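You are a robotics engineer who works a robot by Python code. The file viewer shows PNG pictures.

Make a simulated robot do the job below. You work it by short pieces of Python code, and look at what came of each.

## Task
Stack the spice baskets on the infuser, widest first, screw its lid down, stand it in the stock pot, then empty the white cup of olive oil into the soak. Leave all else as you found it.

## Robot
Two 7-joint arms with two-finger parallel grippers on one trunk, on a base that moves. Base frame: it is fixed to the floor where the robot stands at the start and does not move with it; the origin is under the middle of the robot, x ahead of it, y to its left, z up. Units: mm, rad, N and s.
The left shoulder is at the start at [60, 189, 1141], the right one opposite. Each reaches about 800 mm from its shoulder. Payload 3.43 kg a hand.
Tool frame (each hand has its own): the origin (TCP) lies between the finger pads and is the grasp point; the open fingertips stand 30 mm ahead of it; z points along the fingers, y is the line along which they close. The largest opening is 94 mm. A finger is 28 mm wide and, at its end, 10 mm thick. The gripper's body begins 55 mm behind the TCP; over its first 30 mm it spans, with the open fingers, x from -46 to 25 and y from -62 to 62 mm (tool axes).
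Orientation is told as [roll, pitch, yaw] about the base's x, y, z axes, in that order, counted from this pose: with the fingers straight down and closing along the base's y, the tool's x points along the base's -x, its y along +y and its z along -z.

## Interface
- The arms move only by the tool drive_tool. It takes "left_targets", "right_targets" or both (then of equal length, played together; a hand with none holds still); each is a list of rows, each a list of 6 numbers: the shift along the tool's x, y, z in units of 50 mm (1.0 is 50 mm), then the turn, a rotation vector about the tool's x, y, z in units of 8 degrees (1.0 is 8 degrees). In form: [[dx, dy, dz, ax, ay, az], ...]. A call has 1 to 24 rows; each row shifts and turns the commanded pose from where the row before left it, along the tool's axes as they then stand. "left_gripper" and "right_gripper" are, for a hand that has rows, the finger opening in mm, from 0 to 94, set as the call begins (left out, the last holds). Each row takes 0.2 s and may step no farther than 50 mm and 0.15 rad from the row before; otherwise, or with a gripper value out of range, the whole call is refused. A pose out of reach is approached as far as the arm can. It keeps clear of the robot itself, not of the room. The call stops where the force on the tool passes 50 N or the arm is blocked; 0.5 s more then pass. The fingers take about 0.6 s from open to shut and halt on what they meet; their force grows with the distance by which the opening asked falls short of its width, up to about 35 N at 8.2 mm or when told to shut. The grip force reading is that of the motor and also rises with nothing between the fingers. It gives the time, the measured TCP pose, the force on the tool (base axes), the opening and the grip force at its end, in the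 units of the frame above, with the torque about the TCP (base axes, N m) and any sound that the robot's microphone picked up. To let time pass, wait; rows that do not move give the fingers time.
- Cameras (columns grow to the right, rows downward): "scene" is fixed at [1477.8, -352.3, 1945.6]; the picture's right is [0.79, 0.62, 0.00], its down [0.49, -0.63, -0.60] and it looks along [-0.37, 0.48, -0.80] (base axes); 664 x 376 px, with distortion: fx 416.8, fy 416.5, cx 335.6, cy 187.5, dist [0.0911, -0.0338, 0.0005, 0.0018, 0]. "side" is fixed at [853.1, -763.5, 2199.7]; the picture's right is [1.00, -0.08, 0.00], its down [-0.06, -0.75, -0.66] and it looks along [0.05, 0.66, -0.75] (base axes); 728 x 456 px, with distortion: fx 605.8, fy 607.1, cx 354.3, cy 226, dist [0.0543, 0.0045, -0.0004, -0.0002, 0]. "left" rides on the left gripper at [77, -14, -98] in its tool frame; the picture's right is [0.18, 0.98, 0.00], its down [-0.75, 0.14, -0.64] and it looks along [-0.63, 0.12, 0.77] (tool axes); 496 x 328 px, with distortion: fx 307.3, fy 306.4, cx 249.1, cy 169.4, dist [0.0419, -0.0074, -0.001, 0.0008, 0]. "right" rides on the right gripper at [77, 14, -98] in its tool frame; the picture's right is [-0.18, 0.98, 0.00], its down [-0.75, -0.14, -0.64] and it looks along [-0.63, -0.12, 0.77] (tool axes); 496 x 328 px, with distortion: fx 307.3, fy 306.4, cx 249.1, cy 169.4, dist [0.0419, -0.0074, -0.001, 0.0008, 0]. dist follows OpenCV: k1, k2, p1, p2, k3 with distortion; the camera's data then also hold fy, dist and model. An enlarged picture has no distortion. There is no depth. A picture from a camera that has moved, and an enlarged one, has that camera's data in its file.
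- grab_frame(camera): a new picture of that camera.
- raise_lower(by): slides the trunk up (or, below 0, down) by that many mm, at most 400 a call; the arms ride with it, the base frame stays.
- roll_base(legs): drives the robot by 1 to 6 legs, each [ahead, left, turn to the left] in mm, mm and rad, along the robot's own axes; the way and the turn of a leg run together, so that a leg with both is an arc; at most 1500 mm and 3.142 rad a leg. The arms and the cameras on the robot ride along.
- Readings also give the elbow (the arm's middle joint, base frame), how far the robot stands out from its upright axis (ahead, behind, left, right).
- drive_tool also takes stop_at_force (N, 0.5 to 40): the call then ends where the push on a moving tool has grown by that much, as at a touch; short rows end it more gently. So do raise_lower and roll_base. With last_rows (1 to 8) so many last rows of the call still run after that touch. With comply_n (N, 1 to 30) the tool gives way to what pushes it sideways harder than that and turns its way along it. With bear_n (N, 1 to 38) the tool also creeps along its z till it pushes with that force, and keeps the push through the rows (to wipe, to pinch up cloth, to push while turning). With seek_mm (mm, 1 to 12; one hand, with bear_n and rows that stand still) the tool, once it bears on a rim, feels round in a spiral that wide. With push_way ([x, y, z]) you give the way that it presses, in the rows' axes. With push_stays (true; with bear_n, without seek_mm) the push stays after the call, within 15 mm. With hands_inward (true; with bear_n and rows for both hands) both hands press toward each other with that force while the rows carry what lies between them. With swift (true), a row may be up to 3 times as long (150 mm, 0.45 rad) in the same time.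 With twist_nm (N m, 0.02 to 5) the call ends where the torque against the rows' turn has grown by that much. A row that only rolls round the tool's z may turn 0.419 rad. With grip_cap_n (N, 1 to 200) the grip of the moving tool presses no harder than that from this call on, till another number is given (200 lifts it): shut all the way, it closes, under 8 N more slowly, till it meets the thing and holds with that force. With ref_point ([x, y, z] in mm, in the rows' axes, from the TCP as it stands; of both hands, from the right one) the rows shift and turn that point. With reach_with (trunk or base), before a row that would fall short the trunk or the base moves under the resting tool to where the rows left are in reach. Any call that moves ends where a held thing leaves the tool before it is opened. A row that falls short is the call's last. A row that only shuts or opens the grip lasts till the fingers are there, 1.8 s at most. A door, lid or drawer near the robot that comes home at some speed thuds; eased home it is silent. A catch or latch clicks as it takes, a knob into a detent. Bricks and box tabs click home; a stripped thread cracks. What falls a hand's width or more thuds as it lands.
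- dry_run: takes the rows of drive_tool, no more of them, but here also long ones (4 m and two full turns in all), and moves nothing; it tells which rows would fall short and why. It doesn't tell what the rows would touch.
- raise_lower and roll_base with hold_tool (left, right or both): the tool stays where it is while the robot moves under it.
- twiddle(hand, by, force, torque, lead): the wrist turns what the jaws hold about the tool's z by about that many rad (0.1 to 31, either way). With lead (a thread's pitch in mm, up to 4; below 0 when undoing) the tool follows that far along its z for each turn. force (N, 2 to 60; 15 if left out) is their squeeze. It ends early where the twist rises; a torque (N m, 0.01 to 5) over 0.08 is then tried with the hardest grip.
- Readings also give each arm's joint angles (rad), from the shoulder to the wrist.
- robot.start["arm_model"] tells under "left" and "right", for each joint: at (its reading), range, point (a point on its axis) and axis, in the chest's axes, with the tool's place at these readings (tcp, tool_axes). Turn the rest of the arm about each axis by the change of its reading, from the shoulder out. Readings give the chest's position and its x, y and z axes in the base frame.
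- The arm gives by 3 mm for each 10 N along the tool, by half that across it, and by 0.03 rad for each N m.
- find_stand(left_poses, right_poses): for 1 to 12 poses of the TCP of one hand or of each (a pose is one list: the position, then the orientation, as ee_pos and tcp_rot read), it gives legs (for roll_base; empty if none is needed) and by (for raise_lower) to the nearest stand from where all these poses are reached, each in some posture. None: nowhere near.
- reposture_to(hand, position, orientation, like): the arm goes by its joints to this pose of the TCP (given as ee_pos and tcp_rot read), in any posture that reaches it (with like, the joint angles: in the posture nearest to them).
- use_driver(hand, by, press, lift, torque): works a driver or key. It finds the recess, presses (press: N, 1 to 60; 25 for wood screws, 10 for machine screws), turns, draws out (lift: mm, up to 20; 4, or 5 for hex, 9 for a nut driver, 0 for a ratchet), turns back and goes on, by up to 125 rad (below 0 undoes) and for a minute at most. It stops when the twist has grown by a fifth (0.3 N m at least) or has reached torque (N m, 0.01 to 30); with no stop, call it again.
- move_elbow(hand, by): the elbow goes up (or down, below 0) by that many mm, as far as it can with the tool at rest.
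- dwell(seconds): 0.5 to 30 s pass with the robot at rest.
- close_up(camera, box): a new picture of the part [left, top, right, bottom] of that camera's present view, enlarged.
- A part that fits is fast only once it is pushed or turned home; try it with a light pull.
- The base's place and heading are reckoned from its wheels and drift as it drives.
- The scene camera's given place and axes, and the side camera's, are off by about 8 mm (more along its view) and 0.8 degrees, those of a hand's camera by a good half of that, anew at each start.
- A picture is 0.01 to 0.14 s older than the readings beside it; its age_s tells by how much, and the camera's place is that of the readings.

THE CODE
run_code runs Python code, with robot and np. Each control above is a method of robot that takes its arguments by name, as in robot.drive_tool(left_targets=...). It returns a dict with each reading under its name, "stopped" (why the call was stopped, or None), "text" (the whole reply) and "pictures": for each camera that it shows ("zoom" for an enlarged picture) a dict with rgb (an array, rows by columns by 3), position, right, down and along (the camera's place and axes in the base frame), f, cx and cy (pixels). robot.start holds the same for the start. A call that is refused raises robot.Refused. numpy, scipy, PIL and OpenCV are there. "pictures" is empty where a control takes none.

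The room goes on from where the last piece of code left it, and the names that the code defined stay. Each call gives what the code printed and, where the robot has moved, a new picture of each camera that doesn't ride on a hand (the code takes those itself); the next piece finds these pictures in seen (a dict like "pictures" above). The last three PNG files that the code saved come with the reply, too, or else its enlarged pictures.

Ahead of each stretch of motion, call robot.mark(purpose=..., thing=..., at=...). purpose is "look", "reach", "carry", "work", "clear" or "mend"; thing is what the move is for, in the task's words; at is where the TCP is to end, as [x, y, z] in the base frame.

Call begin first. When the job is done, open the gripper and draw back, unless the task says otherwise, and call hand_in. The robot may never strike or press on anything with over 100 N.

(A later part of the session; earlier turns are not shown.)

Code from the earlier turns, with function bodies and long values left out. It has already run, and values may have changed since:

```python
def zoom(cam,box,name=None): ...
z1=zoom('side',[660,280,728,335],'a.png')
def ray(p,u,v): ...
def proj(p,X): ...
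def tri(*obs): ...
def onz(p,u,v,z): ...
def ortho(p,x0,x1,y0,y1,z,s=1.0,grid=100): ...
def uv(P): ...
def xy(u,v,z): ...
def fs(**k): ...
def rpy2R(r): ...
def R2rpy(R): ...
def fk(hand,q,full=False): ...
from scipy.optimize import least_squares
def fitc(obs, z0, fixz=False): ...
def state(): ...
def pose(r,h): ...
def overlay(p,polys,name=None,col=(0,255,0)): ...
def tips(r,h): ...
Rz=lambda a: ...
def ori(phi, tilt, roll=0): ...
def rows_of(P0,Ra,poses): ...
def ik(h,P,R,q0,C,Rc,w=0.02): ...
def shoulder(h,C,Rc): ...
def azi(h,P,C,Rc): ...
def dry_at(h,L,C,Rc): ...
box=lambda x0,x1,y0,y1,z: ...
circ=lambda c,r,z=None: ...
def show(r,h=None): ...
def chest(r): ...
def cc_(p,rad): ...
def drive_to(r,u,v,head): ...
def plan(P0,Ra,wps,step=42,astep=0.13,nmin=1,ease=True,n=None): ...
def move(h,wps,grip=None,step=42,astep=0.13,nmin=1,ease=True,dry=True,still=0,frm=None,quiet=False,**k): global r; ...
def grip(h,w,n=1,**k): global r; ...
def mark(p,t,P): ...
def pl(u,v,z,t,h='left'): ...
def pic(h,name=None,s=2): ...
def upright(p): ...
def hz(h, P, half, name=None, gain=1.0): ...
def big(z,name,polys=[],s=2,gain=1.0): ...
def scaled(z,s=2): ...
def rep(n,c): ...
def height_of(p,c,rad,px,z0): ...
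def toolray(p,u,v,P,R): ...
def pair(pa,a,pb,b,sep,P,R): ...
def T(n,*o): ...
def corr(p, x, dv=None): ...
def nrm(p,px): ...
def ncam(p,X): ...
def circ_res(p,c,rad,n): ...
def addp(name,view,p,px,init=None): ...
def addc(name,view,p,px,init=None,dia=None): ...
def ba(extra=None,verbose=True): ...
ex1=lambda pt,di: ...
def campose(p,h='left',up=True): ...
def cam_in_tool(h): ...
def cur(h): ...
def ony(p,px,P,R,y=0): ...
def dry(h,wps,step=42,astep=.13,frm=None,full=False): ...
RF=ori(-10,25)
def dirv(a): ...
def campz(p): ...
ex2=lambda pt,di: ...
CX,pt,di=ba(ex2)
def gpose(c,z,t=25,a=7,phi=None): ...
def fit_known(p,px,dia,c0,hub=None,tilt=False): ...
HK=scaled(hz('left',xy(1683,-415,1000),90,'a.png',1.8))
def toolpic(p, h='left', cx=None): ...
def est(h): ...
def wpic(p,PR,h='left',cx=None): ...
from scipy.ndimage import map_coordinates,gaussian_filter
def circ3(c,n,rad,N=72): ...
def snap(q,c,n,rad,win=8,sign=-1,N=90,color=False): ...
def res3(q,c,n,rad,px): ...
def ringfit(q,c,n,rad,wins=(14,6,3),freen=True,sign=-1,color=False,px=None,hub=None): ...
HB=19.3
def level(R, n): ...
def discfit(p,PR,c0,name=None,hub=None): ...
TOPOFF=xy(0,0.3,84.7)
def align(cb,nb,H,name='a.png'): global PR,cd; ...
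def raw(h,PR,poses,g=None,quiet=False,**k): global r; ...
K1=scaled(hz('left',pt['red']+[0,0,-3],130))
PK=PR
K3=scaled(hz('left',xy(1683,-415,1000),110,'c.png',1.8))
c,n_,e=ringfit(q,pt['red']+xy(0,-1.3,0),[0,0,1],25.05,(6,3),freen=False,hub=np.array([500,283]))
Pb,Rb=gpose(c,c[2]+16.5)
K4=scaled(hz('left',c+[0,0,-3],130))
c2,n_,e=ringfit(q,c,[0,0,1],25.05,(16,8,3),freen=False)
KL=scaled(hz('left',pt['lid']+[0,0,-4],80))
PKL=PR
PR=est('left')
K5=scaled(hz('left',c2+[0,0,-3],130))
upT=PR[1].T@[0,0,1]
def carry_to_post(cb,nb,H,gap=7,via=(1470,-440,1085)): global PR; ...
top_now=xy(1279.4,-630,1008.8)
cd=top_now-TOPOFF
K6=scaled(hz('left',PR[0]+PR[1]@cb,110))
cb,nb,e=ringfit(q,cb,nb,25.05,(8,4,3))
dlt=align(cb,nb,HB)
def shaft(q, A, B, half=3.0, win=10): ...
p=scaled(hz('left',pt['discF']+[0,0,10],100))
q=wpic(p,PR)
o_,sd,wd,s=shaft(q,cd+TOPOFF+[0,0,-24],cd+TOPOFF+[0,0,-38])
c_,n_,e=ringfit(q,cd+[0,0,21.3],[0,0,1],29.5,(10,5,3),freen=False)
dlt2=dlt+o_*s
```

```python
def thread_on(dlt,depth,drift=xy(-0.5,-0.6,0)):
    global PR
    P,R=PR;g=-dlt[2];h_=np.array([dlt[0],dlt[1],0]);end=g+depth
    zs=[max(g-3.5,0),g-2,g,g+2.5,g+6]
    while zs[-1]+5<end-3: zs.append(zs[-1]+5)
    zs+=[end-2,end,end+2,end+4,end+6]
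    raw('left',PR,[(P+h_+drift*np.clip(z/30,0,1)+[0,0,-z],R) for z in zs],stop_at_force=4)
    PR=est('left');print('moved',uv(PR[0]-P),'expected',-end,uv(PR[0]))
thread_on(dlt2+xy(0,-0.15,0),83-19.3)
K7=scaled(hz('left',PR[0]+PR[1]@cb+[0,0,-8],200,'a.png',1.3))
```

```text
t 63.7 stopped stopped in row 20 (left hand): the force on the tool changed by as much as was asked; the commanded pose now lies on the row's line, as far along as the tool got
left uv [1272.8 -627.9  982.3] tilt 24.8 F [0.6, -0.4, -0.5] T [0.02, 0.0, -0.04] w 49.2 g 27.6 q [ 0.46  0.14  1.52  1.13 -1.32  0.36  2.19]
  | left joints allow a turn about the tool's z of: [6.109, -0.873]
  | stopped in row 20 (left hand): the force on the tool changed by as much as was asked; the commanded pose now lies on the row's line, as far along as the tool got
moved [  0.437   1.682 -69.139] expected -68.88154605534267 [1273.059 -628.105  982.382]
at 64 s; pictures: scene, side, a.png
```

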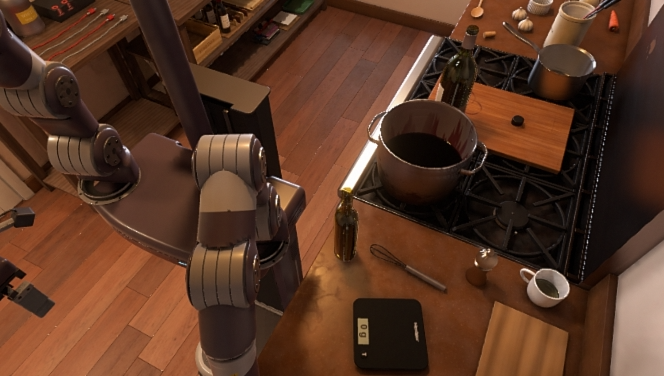

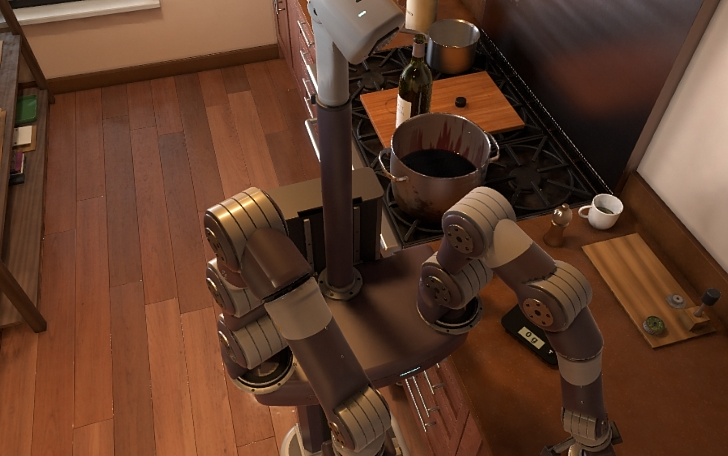

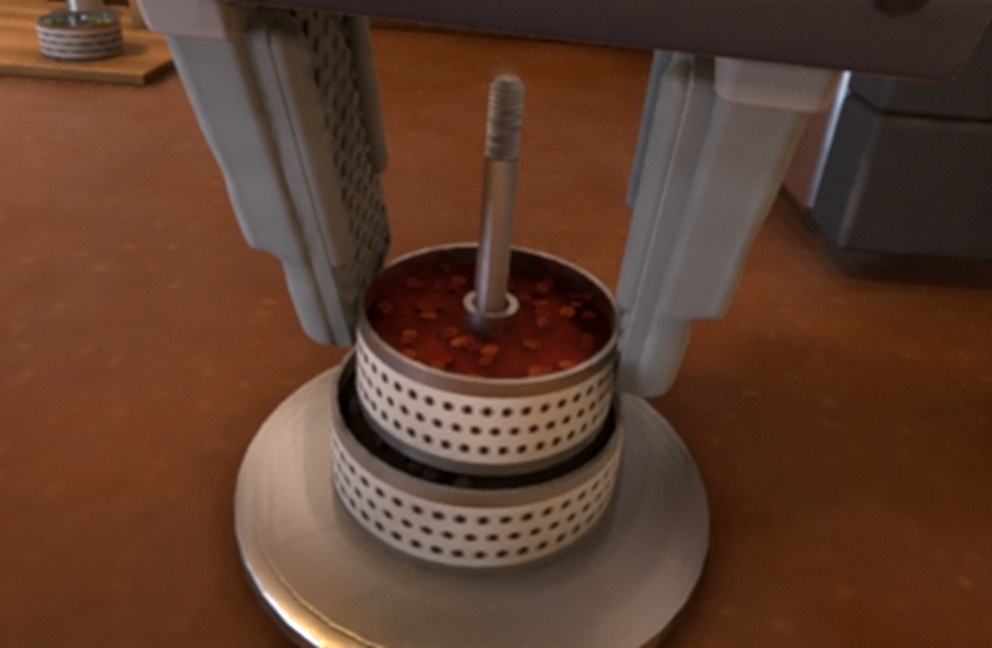

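```python
mark('clear','middle spice basket',PR[0]+[0,0,72])
grip('left',60,1)
PR=est('left')
Pb,Rb=gpose(pt['green'],964,t=20,a=5,phi=-3)
mark('reach','narrowest spice basket',Pb)
move('left',[(PR[0]+[0,0,35],PR[1]),(PR[0]+xy(5,4,72),RF),(xy(1440,-510,1060),ori(-7,22)),(Pb+[0,0,38]-22*dirv(-3),Rb)],frm=PR)
PR=est('left');print(uv(PR[0]))
L1=scaled(hz('left',pt['green']+[0,0,-3],110));q=wpic(L1,PR)
c,n_,e=ringfit(q,pt['green'],[0,0,1],20.45,(20,10,5,3),freen=False);print(uv(c),e)
big(q,'a.png',[circ(c,20.45),[c]],s=1,gain=1.3)
L2=pic('left','b.png');PL=PR
L3=scaled(hz('left',xy(1683,-415,1000),110,'c.png',1.5))
```

```text
t 64.6 stopped None
left uv [1272.  -629.4  982.9] tilt 25.2 F [-0.6, -0.5, -0.1] T [0.02, 0.02, 0.03] w 59.5 g 0.0 q [ 0.46  0.14  1.51  1.13 -1.31  0.37  2.19]
  | left joints allow a turn about the tool's z of: [6.109, -0.873]
t 67.7 stopped None
left uv [1562.6 -393.6  999.4] tilt 19.4 F [-0.2, -0.4, -0.3] T [-0.01, 0.02, -0.02] w 59.5 g 0.1 q [ 1.46  1.17 -0.2   1.72 -0.11  0.11  0.15]
  | left joints allow a turn about the tool's z of: [3.142, -2.967]
  rows 13 err [ 1.9  0.9 -2.5] deg 0.62
[1563.588 -393.889  999.443]
[1587.007 -399.342  948.698] (90, 0.24)
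at 68 s; pictures: scene, side, a.png, b.png, c.png
```

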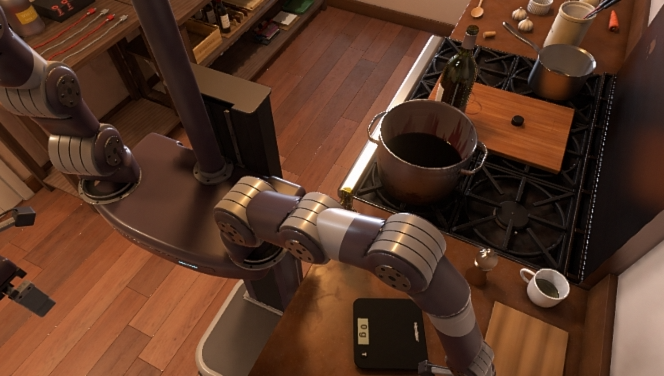

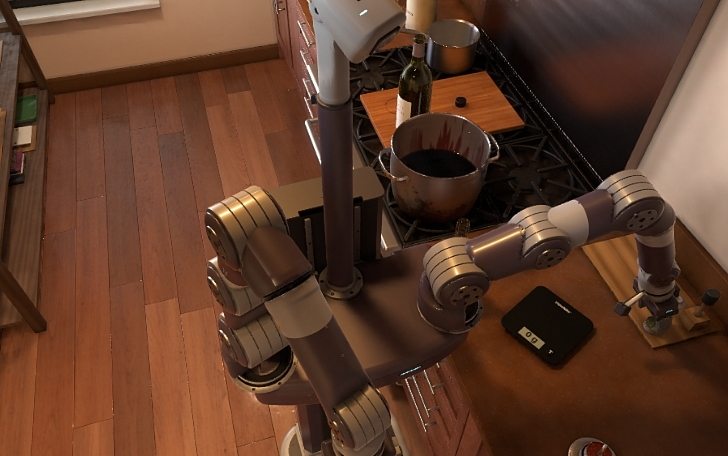

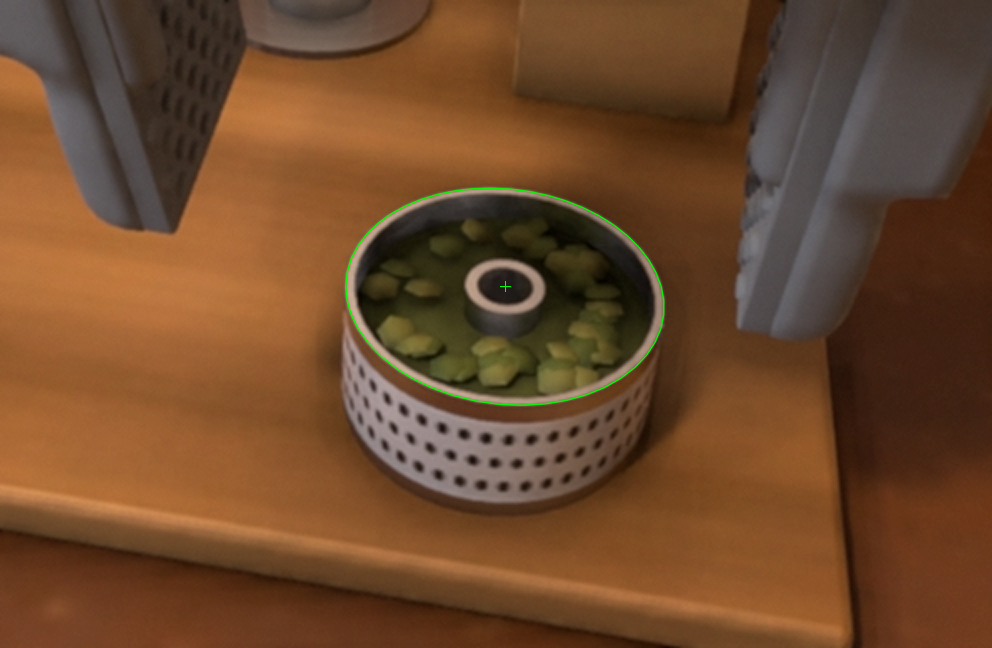

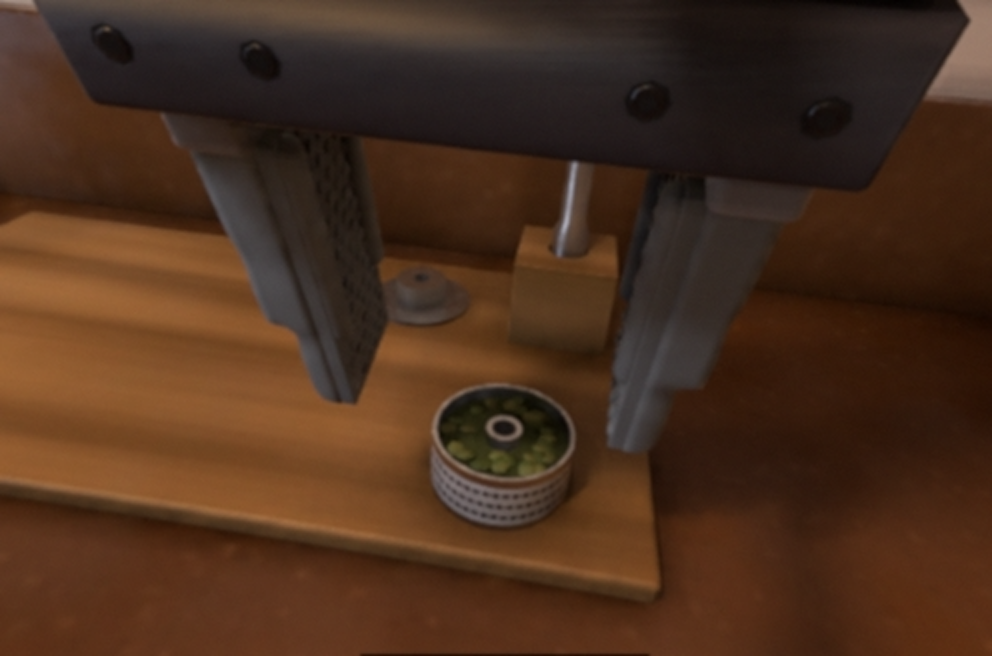

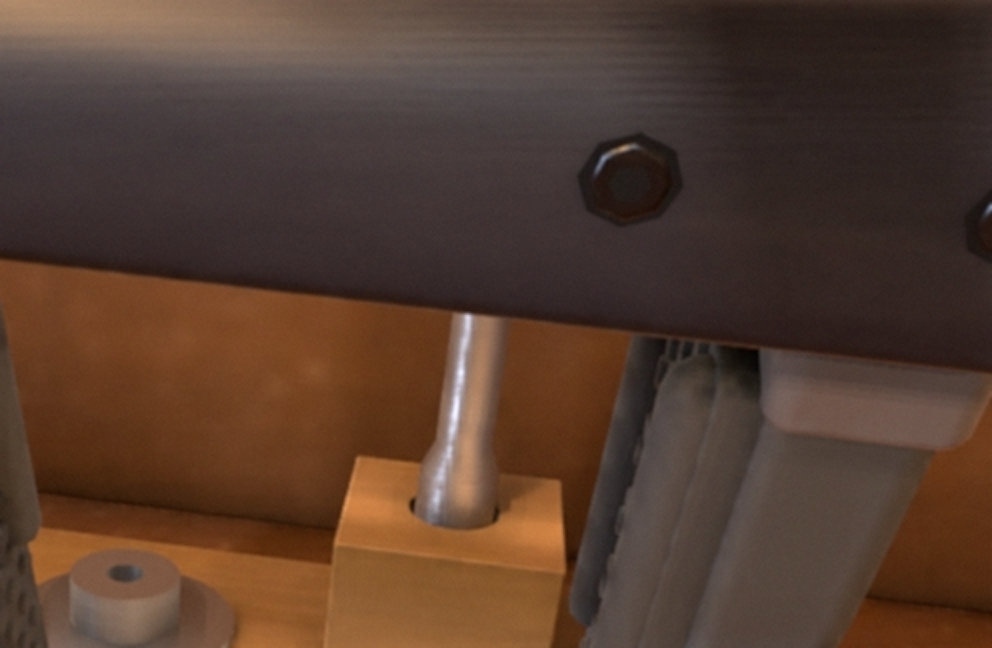

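```python
Pb,Rb=gpose(c,c[2]+15.5,t=20,a=5,phi=-3)
move('left',[(Pb,Rb)],step=18,grip=55,frm=PR)
PR=est('left');L4=scaled(hz('left',c+[0,0,-3],110));q=wpic(L4,PR)
c2,n_,e=ringfit(q,c,[0,0,1],20.45,(30,16,8,3),freen=False);print(uv(c2),e,PR[1].T@(c2-PR[0]),uv(c2-PR[0]))
big(q,'a.png',[circ(c2,20.45),[c2]],s=1,gain=1.3)
```

```text
t 69.9 stopped None
left uv [1582.  -400.5  965.9] tilt 20.2 F [-0.1, 0.3, 0.0] T [-0.03, -0.01, -0.03] w 55.4 g 0.0 q [ 1.45  1.29 -0.19  1.58 -0.24  0.11  0.3 ]
  | left joints allow a turn about the tool's z of: [3.316, -2.793]
  rows 5 err [-0.3 -0.3  1.9] deg 0.37
[1588.08  -399.98   948.756] (90, 0.26) [ 0.15   0.237 18.326] [  6.209  -0.02  -17.245]
at 70 s; pictures: scene, side, a.png
```

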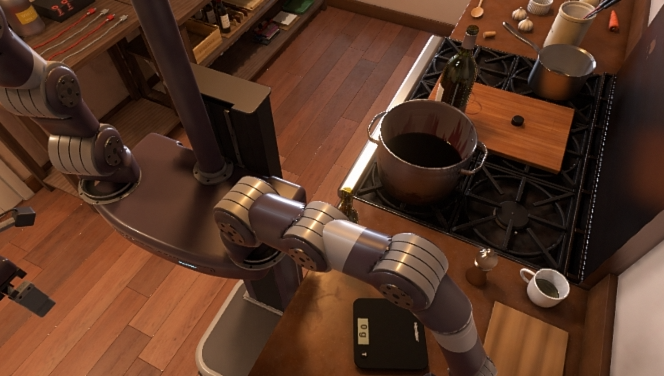

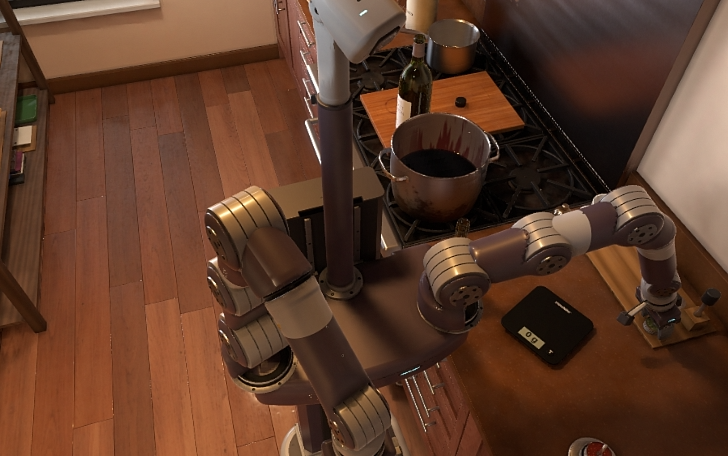

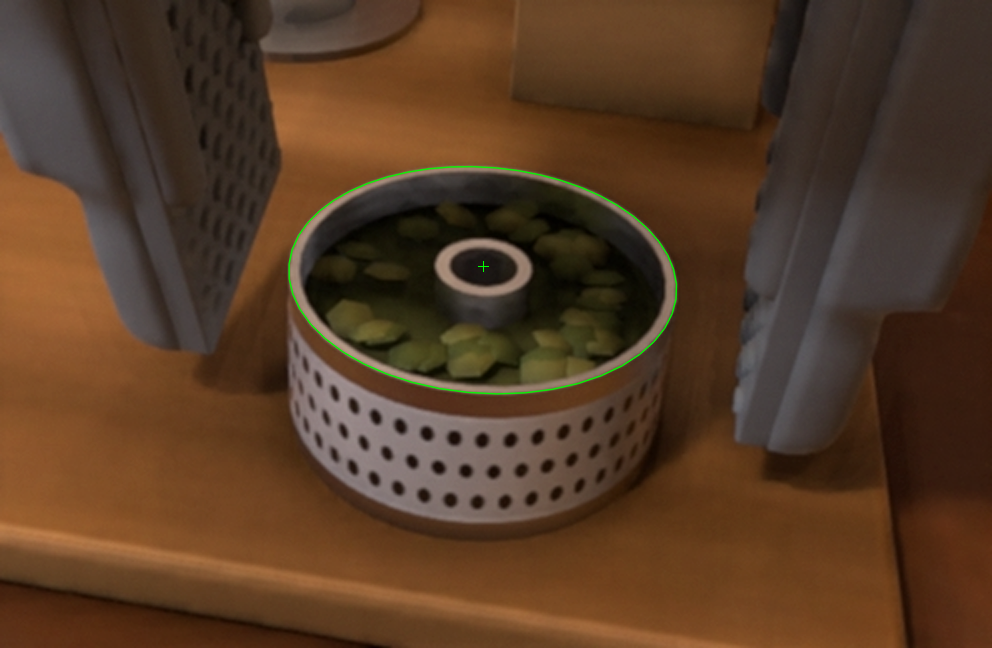

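```python
grip('left',34,1)
PR=est('left');K5=scaled(hz('left',c2+[0,0,-3],110));upT=PR[1].T@[0,0,1]
cb,nb,e=ringfit(toolpic(K5),np.array([.15,-.2,18.4]),upT,20.45,(12,6,3));print(cb,nb,e,upT)
top_now=xy(1279.6,-629.2,1008.8);cd=top_now-TOPOFF
mark('carry','narrowest spice basket',xy(1273,-629,1001))
carry_to_post(cb,nb,HB,via=(1440,-505,1085))
K6=scaled(hz('left',PR[0]+PR[1]@cb,100));q=toolpic(K6);cb,nb,e=ringfit(q,cb,nb,20.45,(8,4,3));print(cb,nb,e)
big(q,'b.png',[circ3(cb,nb,20.45),circ3(cb,nb,3.65),circ3(cb-HB*nb,nb,20.45)],s=1,gain=1.3)
p=scaled(hz('left',pt['discF']+[0,0,30],100));q=wpic(p,PR)
cr,n_,e=ringfit(q,cd+[0,0,40.4],[0,0,1],25.05,(22,10,5,3),freen=False);print('red',uv(cr),e)
dlt=align(cb,nb,HB);print('red rel disc',uv(cr-cd))
o_,sd,wd,s=shaft(q,cd+TOPOFF+[0,0,-22],cd+TOPOFF+[0,0,-28]);print(o_,sd,wd)
big(q,'c.png',[circ(cr,25.05),[cd+TOPOFF,cd]],s=1,gain=1.3)
```

```text
t 70.7 stopped None
left uv [1582.1 -400.9  965.9] tilt 20.2 F [0.2, 0.6, 0.6] T [0.02, 0.02, -0.02] w 40.7 g 27.2 q [ 1.45  1.29 -0.19  1.58 -0.25  0.11  0.31]
  | left joints allow a turn about the tool's z of: [3.316, -2.793]
[ 0.126 -0.331 18.829] [-0.342  0.013 -0.94 ] (78, 0.18) [-0.345  0.005 -0.939]
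t 74.0 stopped None
left uv [1273.1 -627.6 1051.4] tilt 20.0 F [0.4, -0.2, -0.3] T [-0.02, 0.03, -0.03] w 40.7 g 27.4 q [ 0.5   0.69  0.14  2.17 -1.83  0.28  2.7 ]
  | left joints allow a turn about the tool's z of: [5.76, -1.571]
  rows 13 err [-0.1  1.  -1.1] deg 0.40
[ 0.124 -0.314 18.913] [-0.343  0.011 -0.939] (74, 0.05)
red [1279.65  -629.553  965.896] (86, 0.26)
disc [1279.2 -629.8  925. ] (33, 0.36) tip-bore [-0.23 -0.96 -4.77] lean [0.11 0.11]
red rel disc [ 0.459  0.287 40.915]
-0.08412552182325171 0.025700212845481418 6.139479139136743
at 74 s; pictures: scene, side, b.png, a.png, c.png
```

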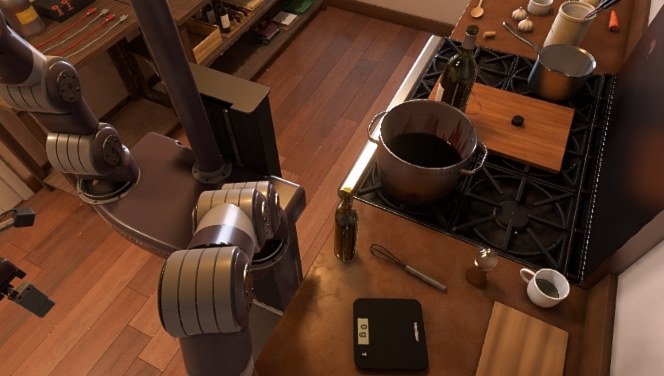

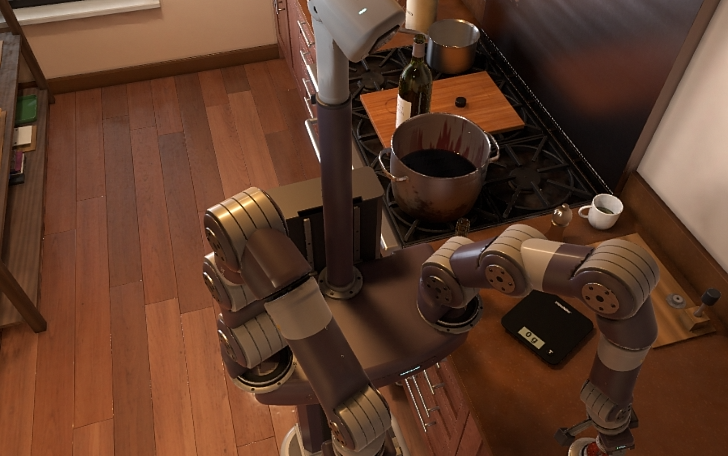

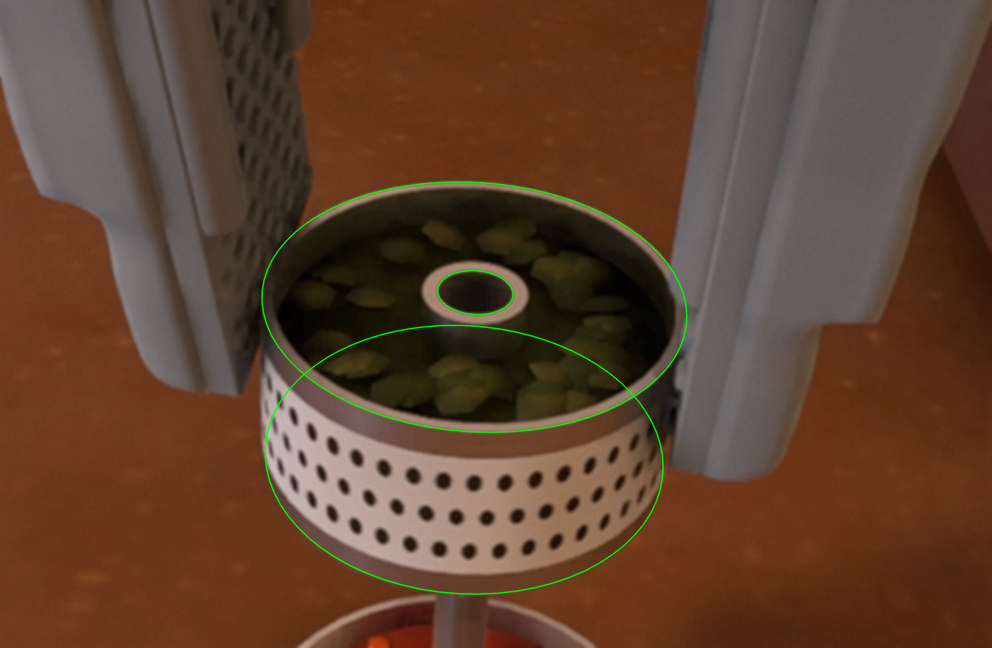

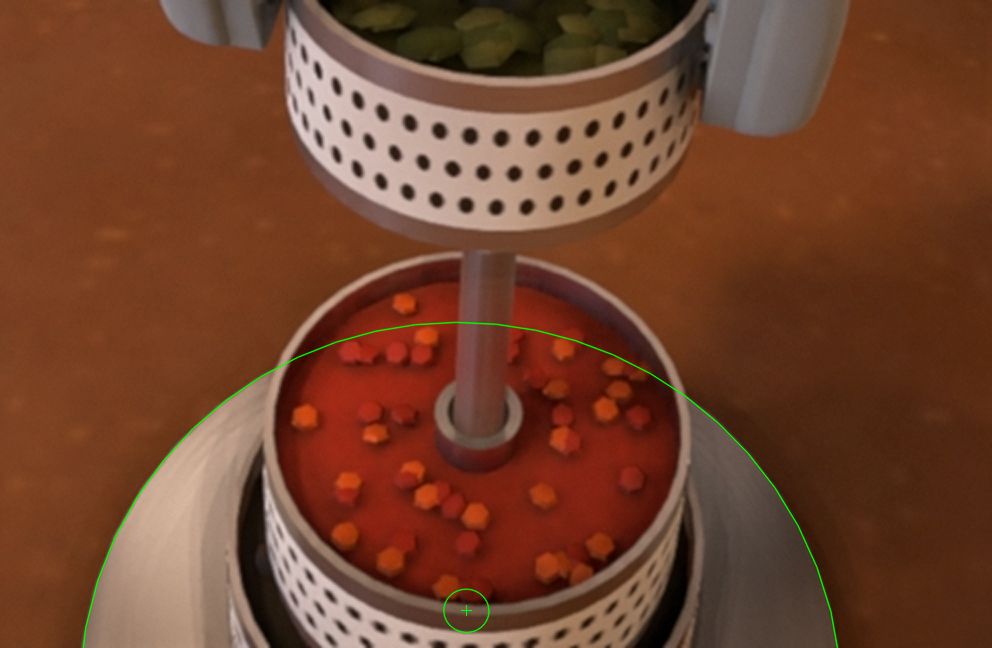

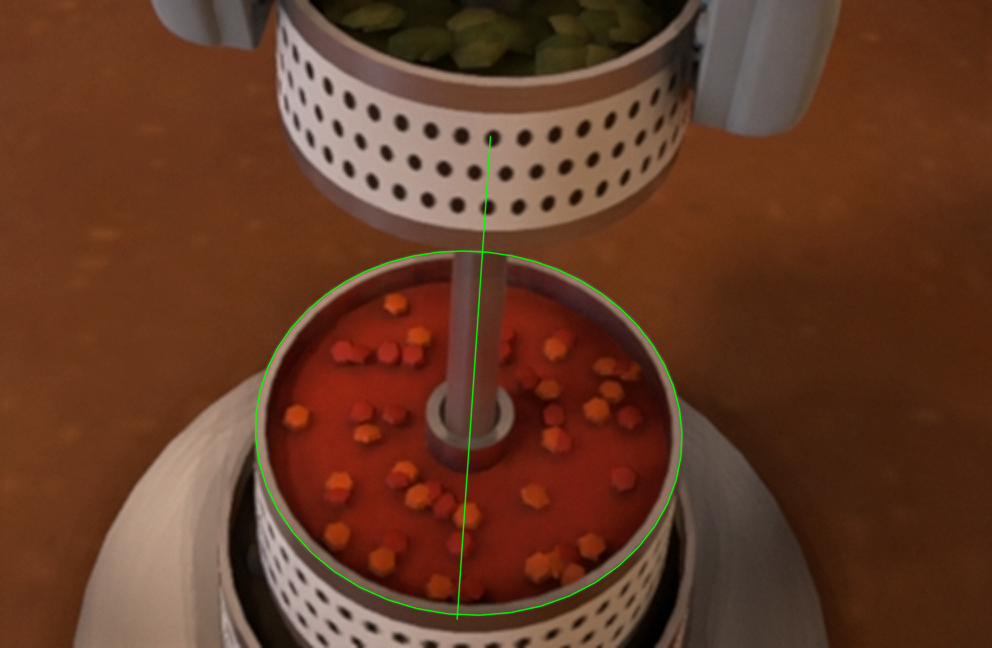

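```python
t=dry('left',[(PR[0]+[0,0,-56],PR[1])],step=5,frm=PR);print(t)
if 'every' in t[1]:
    thread_on(dlt+xy(0.15,0.05,0),83-38.6,drift=xy(-0.2,-0.3,0))
    K7=scaled(hz('left',PR[0]+PR[1]@cb+[0,0,-8],200,'a.png',1.3))
```

```text
(14, 'every row is in reach')
t 77.5 stopped stopped in row 15 (left hand): the force on the tool changed by as much as was asked; the commanded pose now lies on the row's line, as far along as the tool got
left uv [1272.7 -629.1 1001.2] tilt 20.0 F [0.4, -0.1, -0.8] T [0.01, -0.04, 0.02] w 40.7 g 27.8 q [ 0.5   0.66  0.44  1.95 -1.95  0.3   2.84]
  | left joints allow a turn about the tool's z of: [5.934, -1.396]
  | stopped in row 15 (left hand): the force on the tool changed by as much as was asked; the commanded pose now lies on the row's line, as far along as the tool got
moved [ -0.072  -2.273 -49.381] expected -49.171170020263865 [1273.158 -629.588 1002.19 ]
at 78 s; pictures: scene, side, a.png
```

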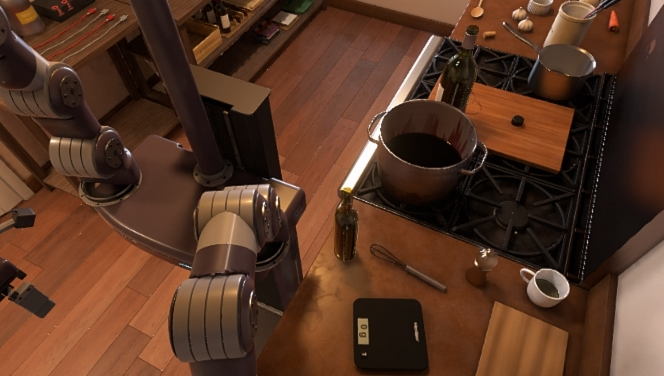

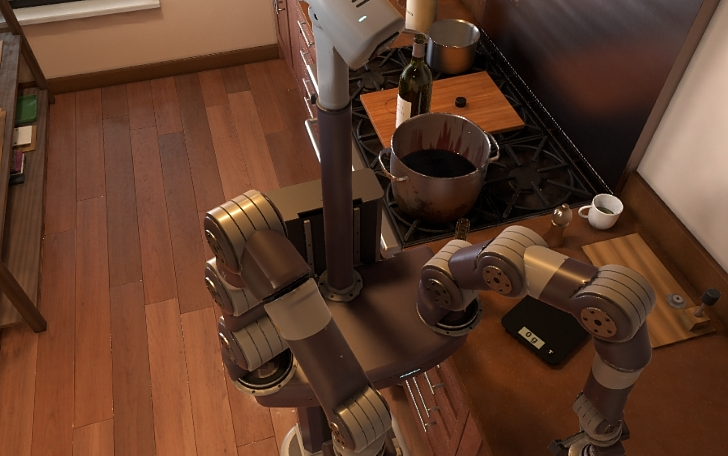

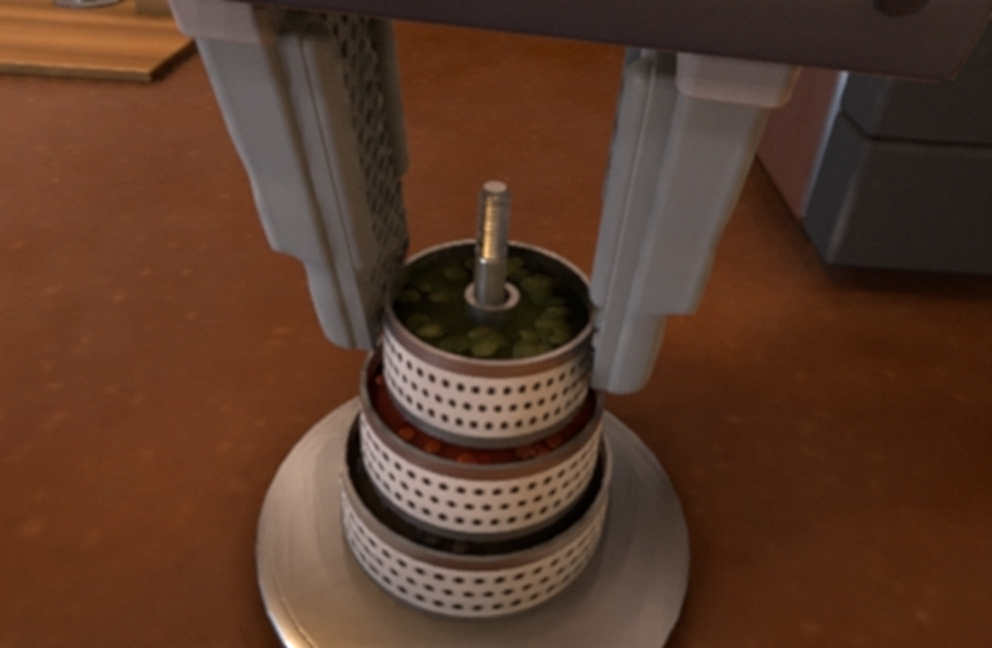

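```python
qL=wpic(L3,PL);qH=corr(HK,CX);qK=wpic(K3,PK)
T('block far left',(qL,357,457),(qH,457,443),(qK,847,383));T('block far right',(qL,560,481),(qH,766,496));T('block near left',(qL,334,546),(qH,500,590));
T('hole',(qL,455,511),(qH,645,540));T('lid hole',(qL,125,573),(qK,413,527))
q=wpic(KL,PKL);big(q,'a.png',s=1,gain=1.3)
rep('hub',fitc([(qK,[(320,497),(340,470),(380,460),(440,475),(490,515),(509,560),(490,591),(440,602),(380,585),(335,545)])],940.6,True))
rep('hole',fitc([(qK,[(382,519),(390,507),(405,504),(430,513),(445,535),(437,548),(422,551),(396,541)])],940.6,True))
# knob from the side camera, shifted as the block is
print('block side',[uv(onz(z1,*a,z)) for a,z in [((365,245),982),((481,212),982),((567,322),982),((473,283),982)]])
for z in [1050,1060,1070,1080]: rep('knob top',fitc([(z1,[(545,92),(560,70),(590,64),(630,78),(655,115),(640,140),(605,143),(565,122)])],z,True))
```

```text
block far left [1704.8 -395.5  964.4] [1.8, 2.7, 0.9]
block far right [1710.9 -436.6  962.1] [2.3, 2.3]
block near left [1672.  -394.7  961.2] [2.2, 2.2]
hole [1690.9 -415.9  962. ] [2.3, 2.3]
lid hole [1692.9 -352.6  937.3] [0.2, 0.2]
hub [1689.5 -351.6  940.6] d 21.8 res 0.35
hole [1689.6 -351.7  940.6] d 7.2 res 0.13
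block side [array([1649.733, -361.562,  982.   ]), array([1688.681, -361.063,  982.   ]), array([1688.688, -399.629,  982.   ]), array([1671.342, -381.114,  982.   ])]
knob top [1686.8 -370.7 1050. ] d 27.6 res 0.71
knob top [1678.1 -375.4 1060. ] d 27.4 res 0.70
knob top [1669.4 -380.2 1070. ] d 27.1 res 0.70
knob top [1660.7 -384.9 1080. ] d 26.9 res 0.69
at 78 s; pictures: a.png
```

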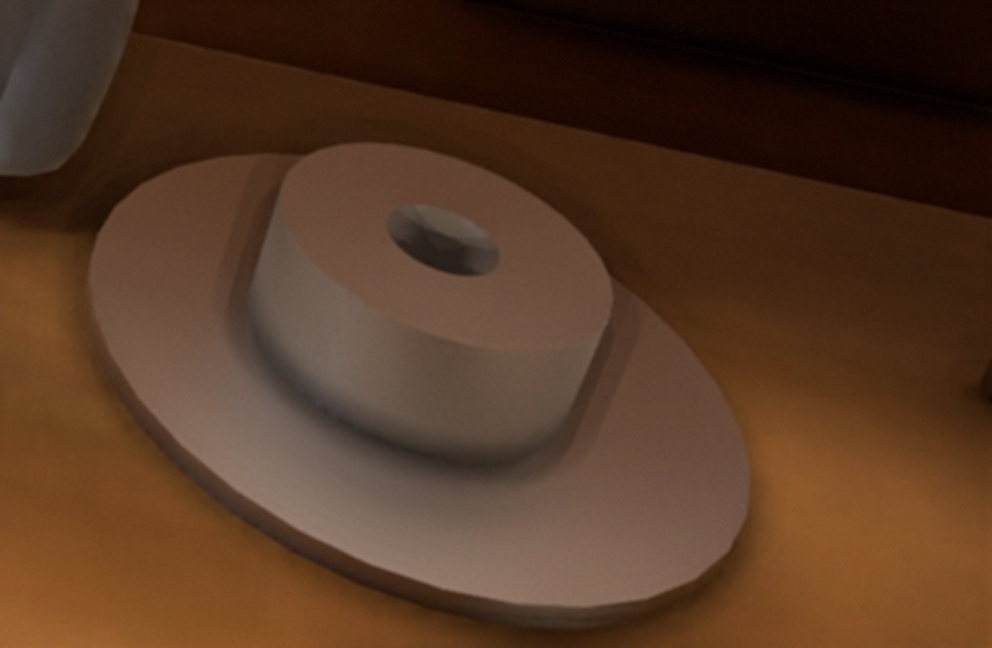

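```python
mark('clear','narrowest spice basket',PR[0]+[0,0,55])
grip('left',50,1)
PR=est('left');lid=xy(1689.5,-351.6,940.6)
Pb,Rb=gpose(lid,962,t=25,a=4,phi=-22)
mark('reach','infuser lid',Pb)
move('left',[(PR[0]+[0,0,25],PR[1]),(PR[0]+xy(5,4,54),ori(-10,21)),(xy(1450,-480,1060),ori(-10,23)),(xy(1600,-360,1030),ori(-17,25)),(Pb+[0,0,28]-16*dirv(-22),Rb)],frm=PR,grip=46)
PR=est('left');print(uv(PR[0]))
M1=scaled(hz('left',lid+[0,0,-3],90));q=wpic(M1,PR)
big(q,'a.png',[circ(lid,10.9),[lid]],s=1,gain=1.3)
M2=pic('left','b.png');PM=PR
```

```text
t 78.8 stopped None
left uv [1273.2 -629.2 1002.4] tilt 20.0 F [0.3, -0.5, 0.0] T [-0.02, 0.05, 0.03] w 50.0 g 0.0 q [ 0.5   0.65  0.44  1.95 -1.97  0.3   2.84]
  | left joints allow a turn about the tool's z of: [5.934, -1.396]
t 83.1 stopped None
left uv [1671.1 -342.7  991. ] tilt 25.1 F [0.9, -0.6, -0.4] T [-0.03, 0.02, 0.05] w 46.1 g 0.1 q [ 1.63  1.27  0.18  0.84 -2.74 -0.47  2.38]
  | left joints allow a turn about the tool's z of: [5.411, -0.524]
  rows 16 err [-0.4  1.4  0.9] deg 0.37
[1670.821 -342.721  990.975]
at 83 s; pictures: scene, side, a.png, b.png
```

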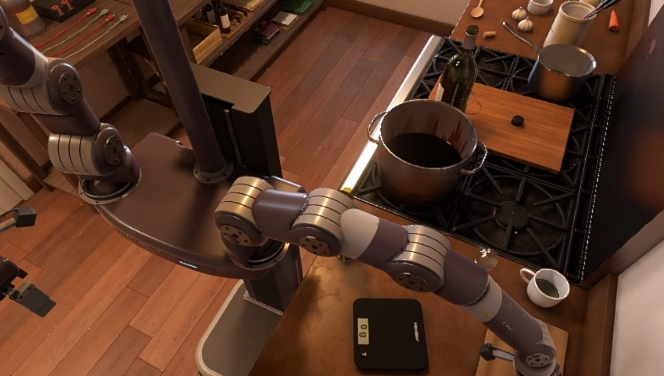

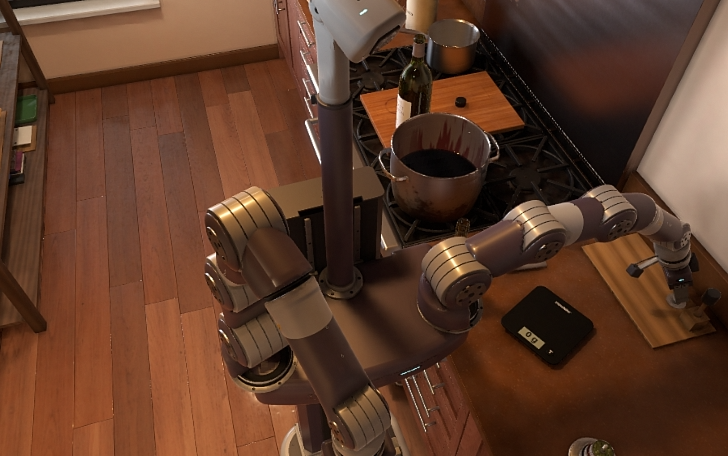

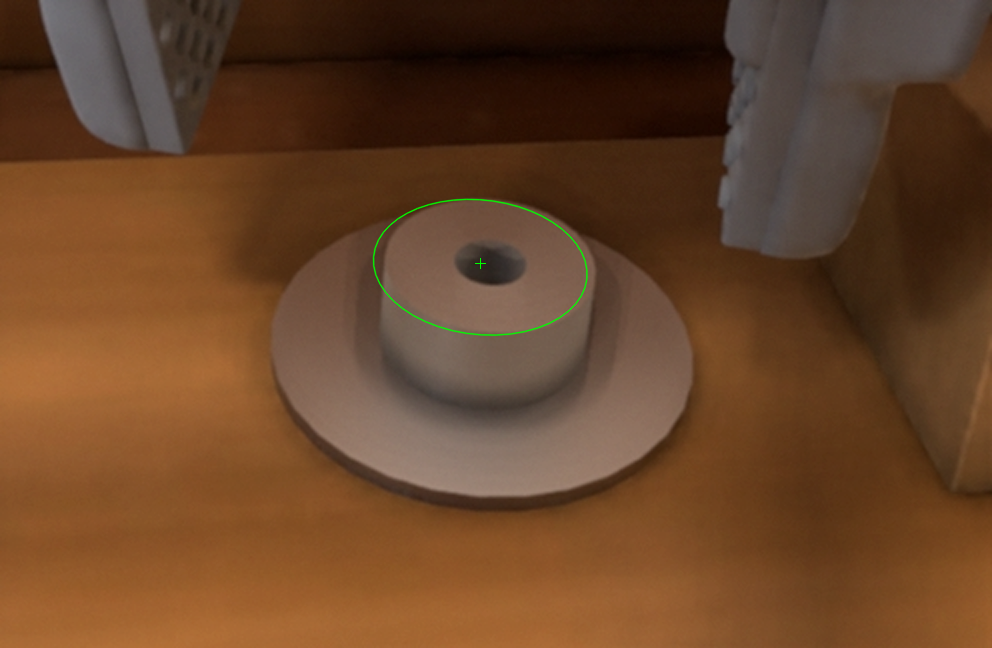

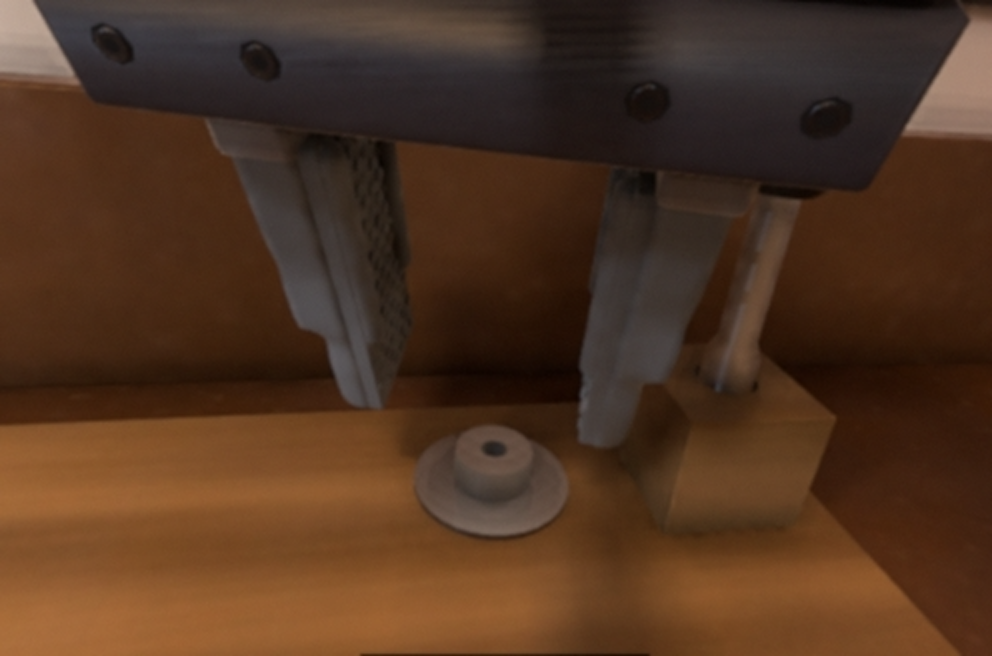

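```python
qK=wpic(KL,PKL);zb=946.64-19.2
fl=[(90,275),(105,215),(170,170),(250,153),(690,360),(735,420),(750,480),(725,550),(660,592),(570,607),(450,590),(330,545),(200,460),(120,360)]
hu=[(281,198),(300,160),(365,142),(460,155),(550,200),(600,255),(612,300),(590,337),(520,351),(430,335),(340,292),(295,242)]
for t in [1.5,2.0]:
    f_=fitc([(qK,fl)],zb+t,True);rep('flange',f_)
    print(' bottom',height_of(qK,f_[0],f_[1],[(550,626),(400,597),(250,520)],zb)-zb)
    g=lambda z:fitc([(qK,hu)],z[0],True)[0][:2]-f_[0][:2]
    zt=least_squares(g,[zb+11]).x[0];rep('hub',fitc([(qK,hu)],zt,True));print(' hub top',zt-zb,g([zt]))
q=wpic(M1,PR)
cf,n_,e=ringfit(q,lid+xy(0,-1,-10),[0,0,1],f_[1],(),freen=False,px=[(271,345),(290,280),(350,234),(610,248),(670,298),(693,360),(665,436),(590,484),(505,497),(400,481),(310,428)]);print(uv(cf),e)
ch,n_,e=ringfit(q,lid,[0,0,1],10.9,(),freen=False,px=[(384,258),(405,220),(480,198),(560,218),(596,270),(570,314),(500,334),(420,315)]);print(uv(ch),e)
```

```text
flange [1689.9 -350.5  928.9] d 44.0 res 0.48
 bottom -0.21820979565438847
hub [1689.9 -350.5  938.9] d 22.0 res 0.51
 hub top 11.435367083216534 [-0.009 -0.063]
flange [1689.3 -350.3  929.4] d 43.8 res 0.48
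 bottom 0.29112877507782287
hub [1689.2 -350.3  939.3] d 21.9 res 0.50
 hub top 11.881364737823446 [-0.008 -0.063]
[1688.409 -352.406  931.752] (11, 0.5)
[1689.444 -352.612  940.659] (8, 0.91)
at 83 s; pictures: none, as the robot has not moved
```

```python
lid=xy(1689,-352.5,941.2)
Pb,Rb=gpose(lid,962.8,t=25,a=4,phi=-22)
move('left',[(Pb+[0,0,8]-2*dirv(-22),Rb),(Pb,Rb)],step=6,grip=34,frm=PR,stop_at_force=3)
PR=est('left');M3=scaled(hz('left',lid+[0,0,-3],90));q=wpic(M3,PR)
cf,n_,e=ringfit(q,lid+[0,0,-9.9],[0,0,1],21.95,(16,8,4),freen=False,color=True);print(uv(cf),e,'tool',PR[1].T@(cf-PR[0]),uv(cf-PR[0]))
big(q,'a.png',[circ(cf,21.95),circ(cf+[0,0,9.9],11),[cf+[0,0,9.9]]],s=1,gain=1.3)
```

```text
t 85.1 stopped None
left uv [1684.6 -349.6  962.3] tilt 25.0 F [-0.1, -0.3, -0.6] T [-0.02, 0.01, 0.02] w 33.9 g 0.0 q [ 1.61  1.45  0.09  0.69 -2.79 -0.53  2.45]
  | left joints allow a turn about the tool's z of: [5.411, -0.524]
  rows 8 err [-2.3 -0.4 -1.2] deg 0.37
[1686.026 -351.804  933.648] (23, 1.29) tool [ 9.63  -0.332 26.739] [  2.231  -1.291 -28.305]
at 85 s; pictures: scene, side, a.png
```

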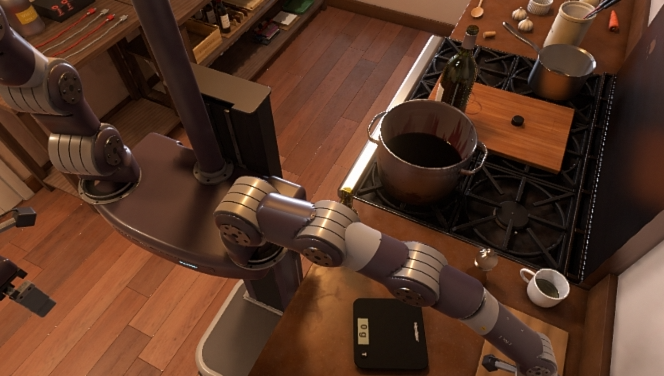

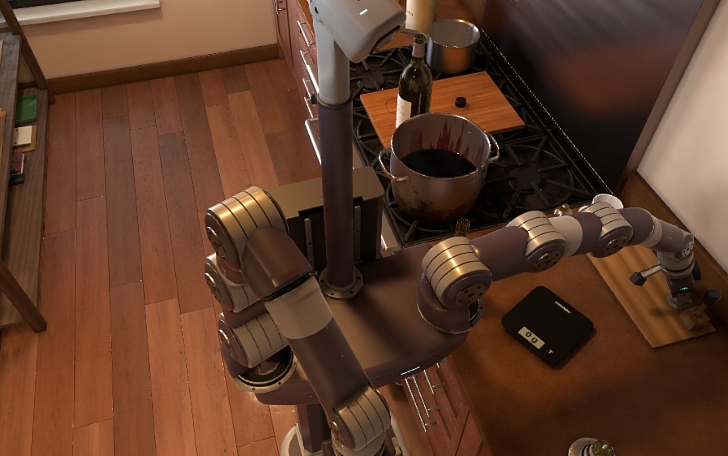

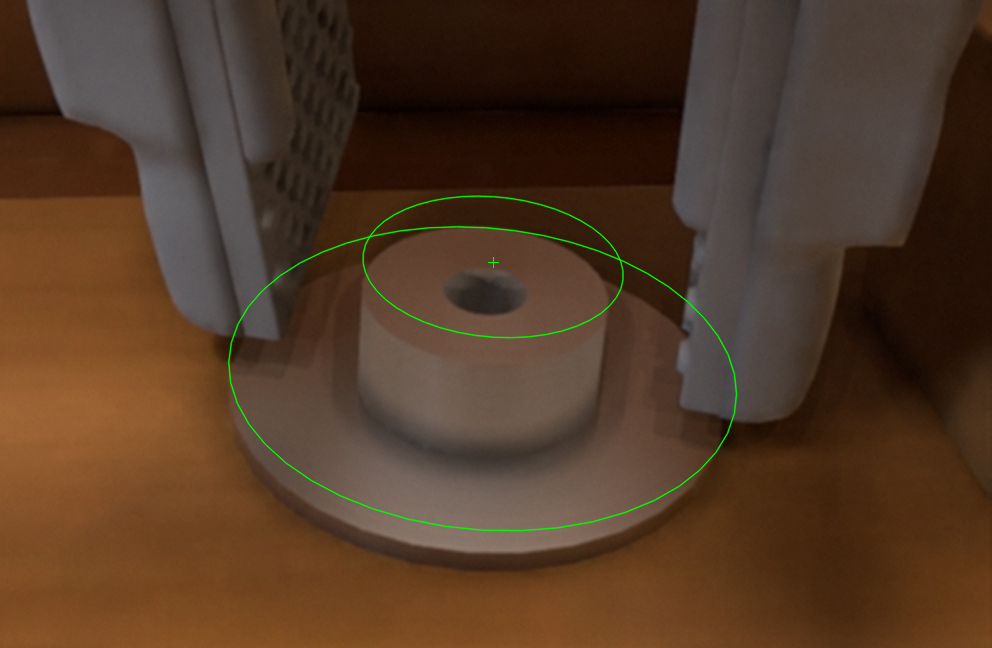

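```python
def lidfit(q,c0,n0,fl,hu,hole,freen=False):
    n0=np.array(n0,float);a=np.cross(n0,[0.3,1,0.1]);a/=np.linalg.norm(a);b=np.cross(n0,a)
    def nn(x): n=n0+x[3]*a+x[4]*b;return n/np.linalg.norm(n)
    def f(x):
        n=nn(x);return np.r_[res3(q,x[:3]-9.9*n,n,21.95,np.array(fl,float)),res3(q,x[:3],n,11,np.array(hu,float)),2*(proj(q,x[:3])[0]-hole),x[3:]*(10 if freen else 1e4)]
    s=least_squares(f,np.r_[c0,0,0],x_scale=[1,1,1,.02,.02]);return s.x[:3],nn(s.x),round(float(np.abs(s.fun).max()),1)
ch,n_,e=lidfit(q,lid,[0,0,1],[(229,392),(245,450),(310,505),(400,540),(500,553),(600,538),(670,497),(715,455),(650,303)],[(362,287),(385,250),(470,226),(560,243),(608,298),(580,343),(500,360),(410,342)],(486,291))
print(uv(ch),e,'tool',PR[1].T@(ch-PR[0]),uv(ch-PR[0]))
big(q,'a.png',[circ(ch-[0,0,9.9],21.95),circ(ch,11),[ch]],s=1,gain=1.6)
```

```text
[1689.136 -352.149  938.651] 5.2 tool [ 4.783  0.487 23.475] [  5.34   -1.636 -23.302]
at 85 s; pictures: a.png
```

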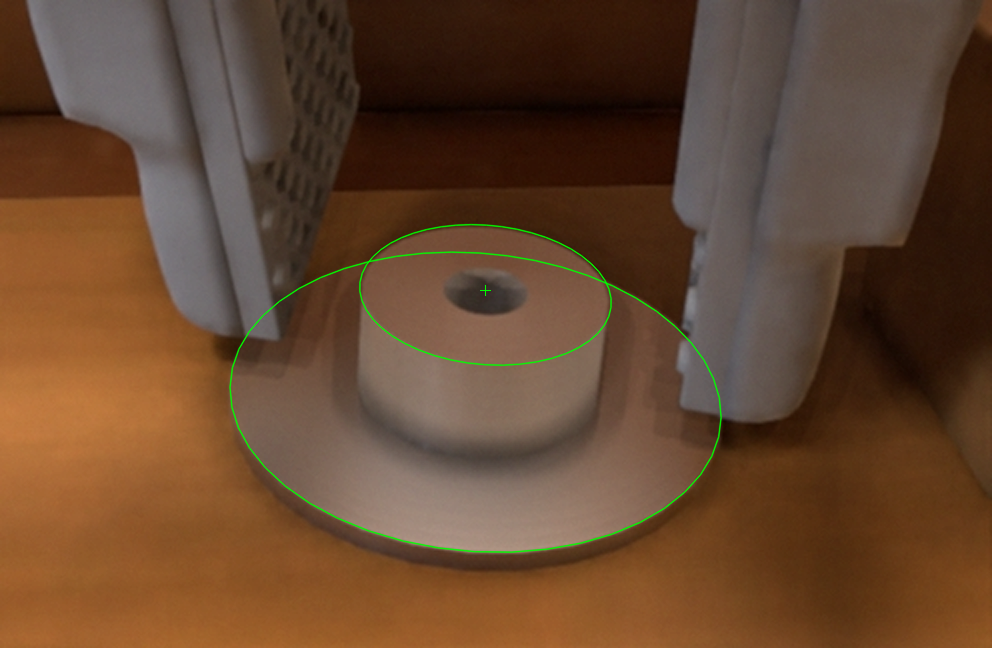

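```python
raw('left',PR,[(PR[0]+[0,0,-1.5]+1.5*dirv(-22),PR[1])])
grip('left',15,1)
PR=est('left');M4=scaled(hz('left',lid+[0,0,-6],80,'a.png',1.6));upT=PR[1].T@[0,0,1]
```

```text
t 85.6 stopped None
left uv [1685.7 -349.   960.9] tilt 25.0 F [0.4, -0.3, 0.2] T [-0.03, 0.02, 0.01] w 33.9 g 0.1 q [ 1.61  1.48  0.08  0.66 -2.8  -0.55  2.45]
  | left joints allow a turn about the tool's z of: [5.411, -0.524]
t 86.4 stopped None
left uv [1686.9 -351.   960.6] tilt 25.2 F [-1.2, 0.7, -0.2] T [0.01, -0.02, 0.03] w 20.1 g 21.1 q [ 1.61  1.47  0.09  0.67 -2.79 -0.54  2.44]
  | left joints allow a turn about the tool's z of: [5.411, -0.524]
at 86 s; pictures: scene, side, a.png
```

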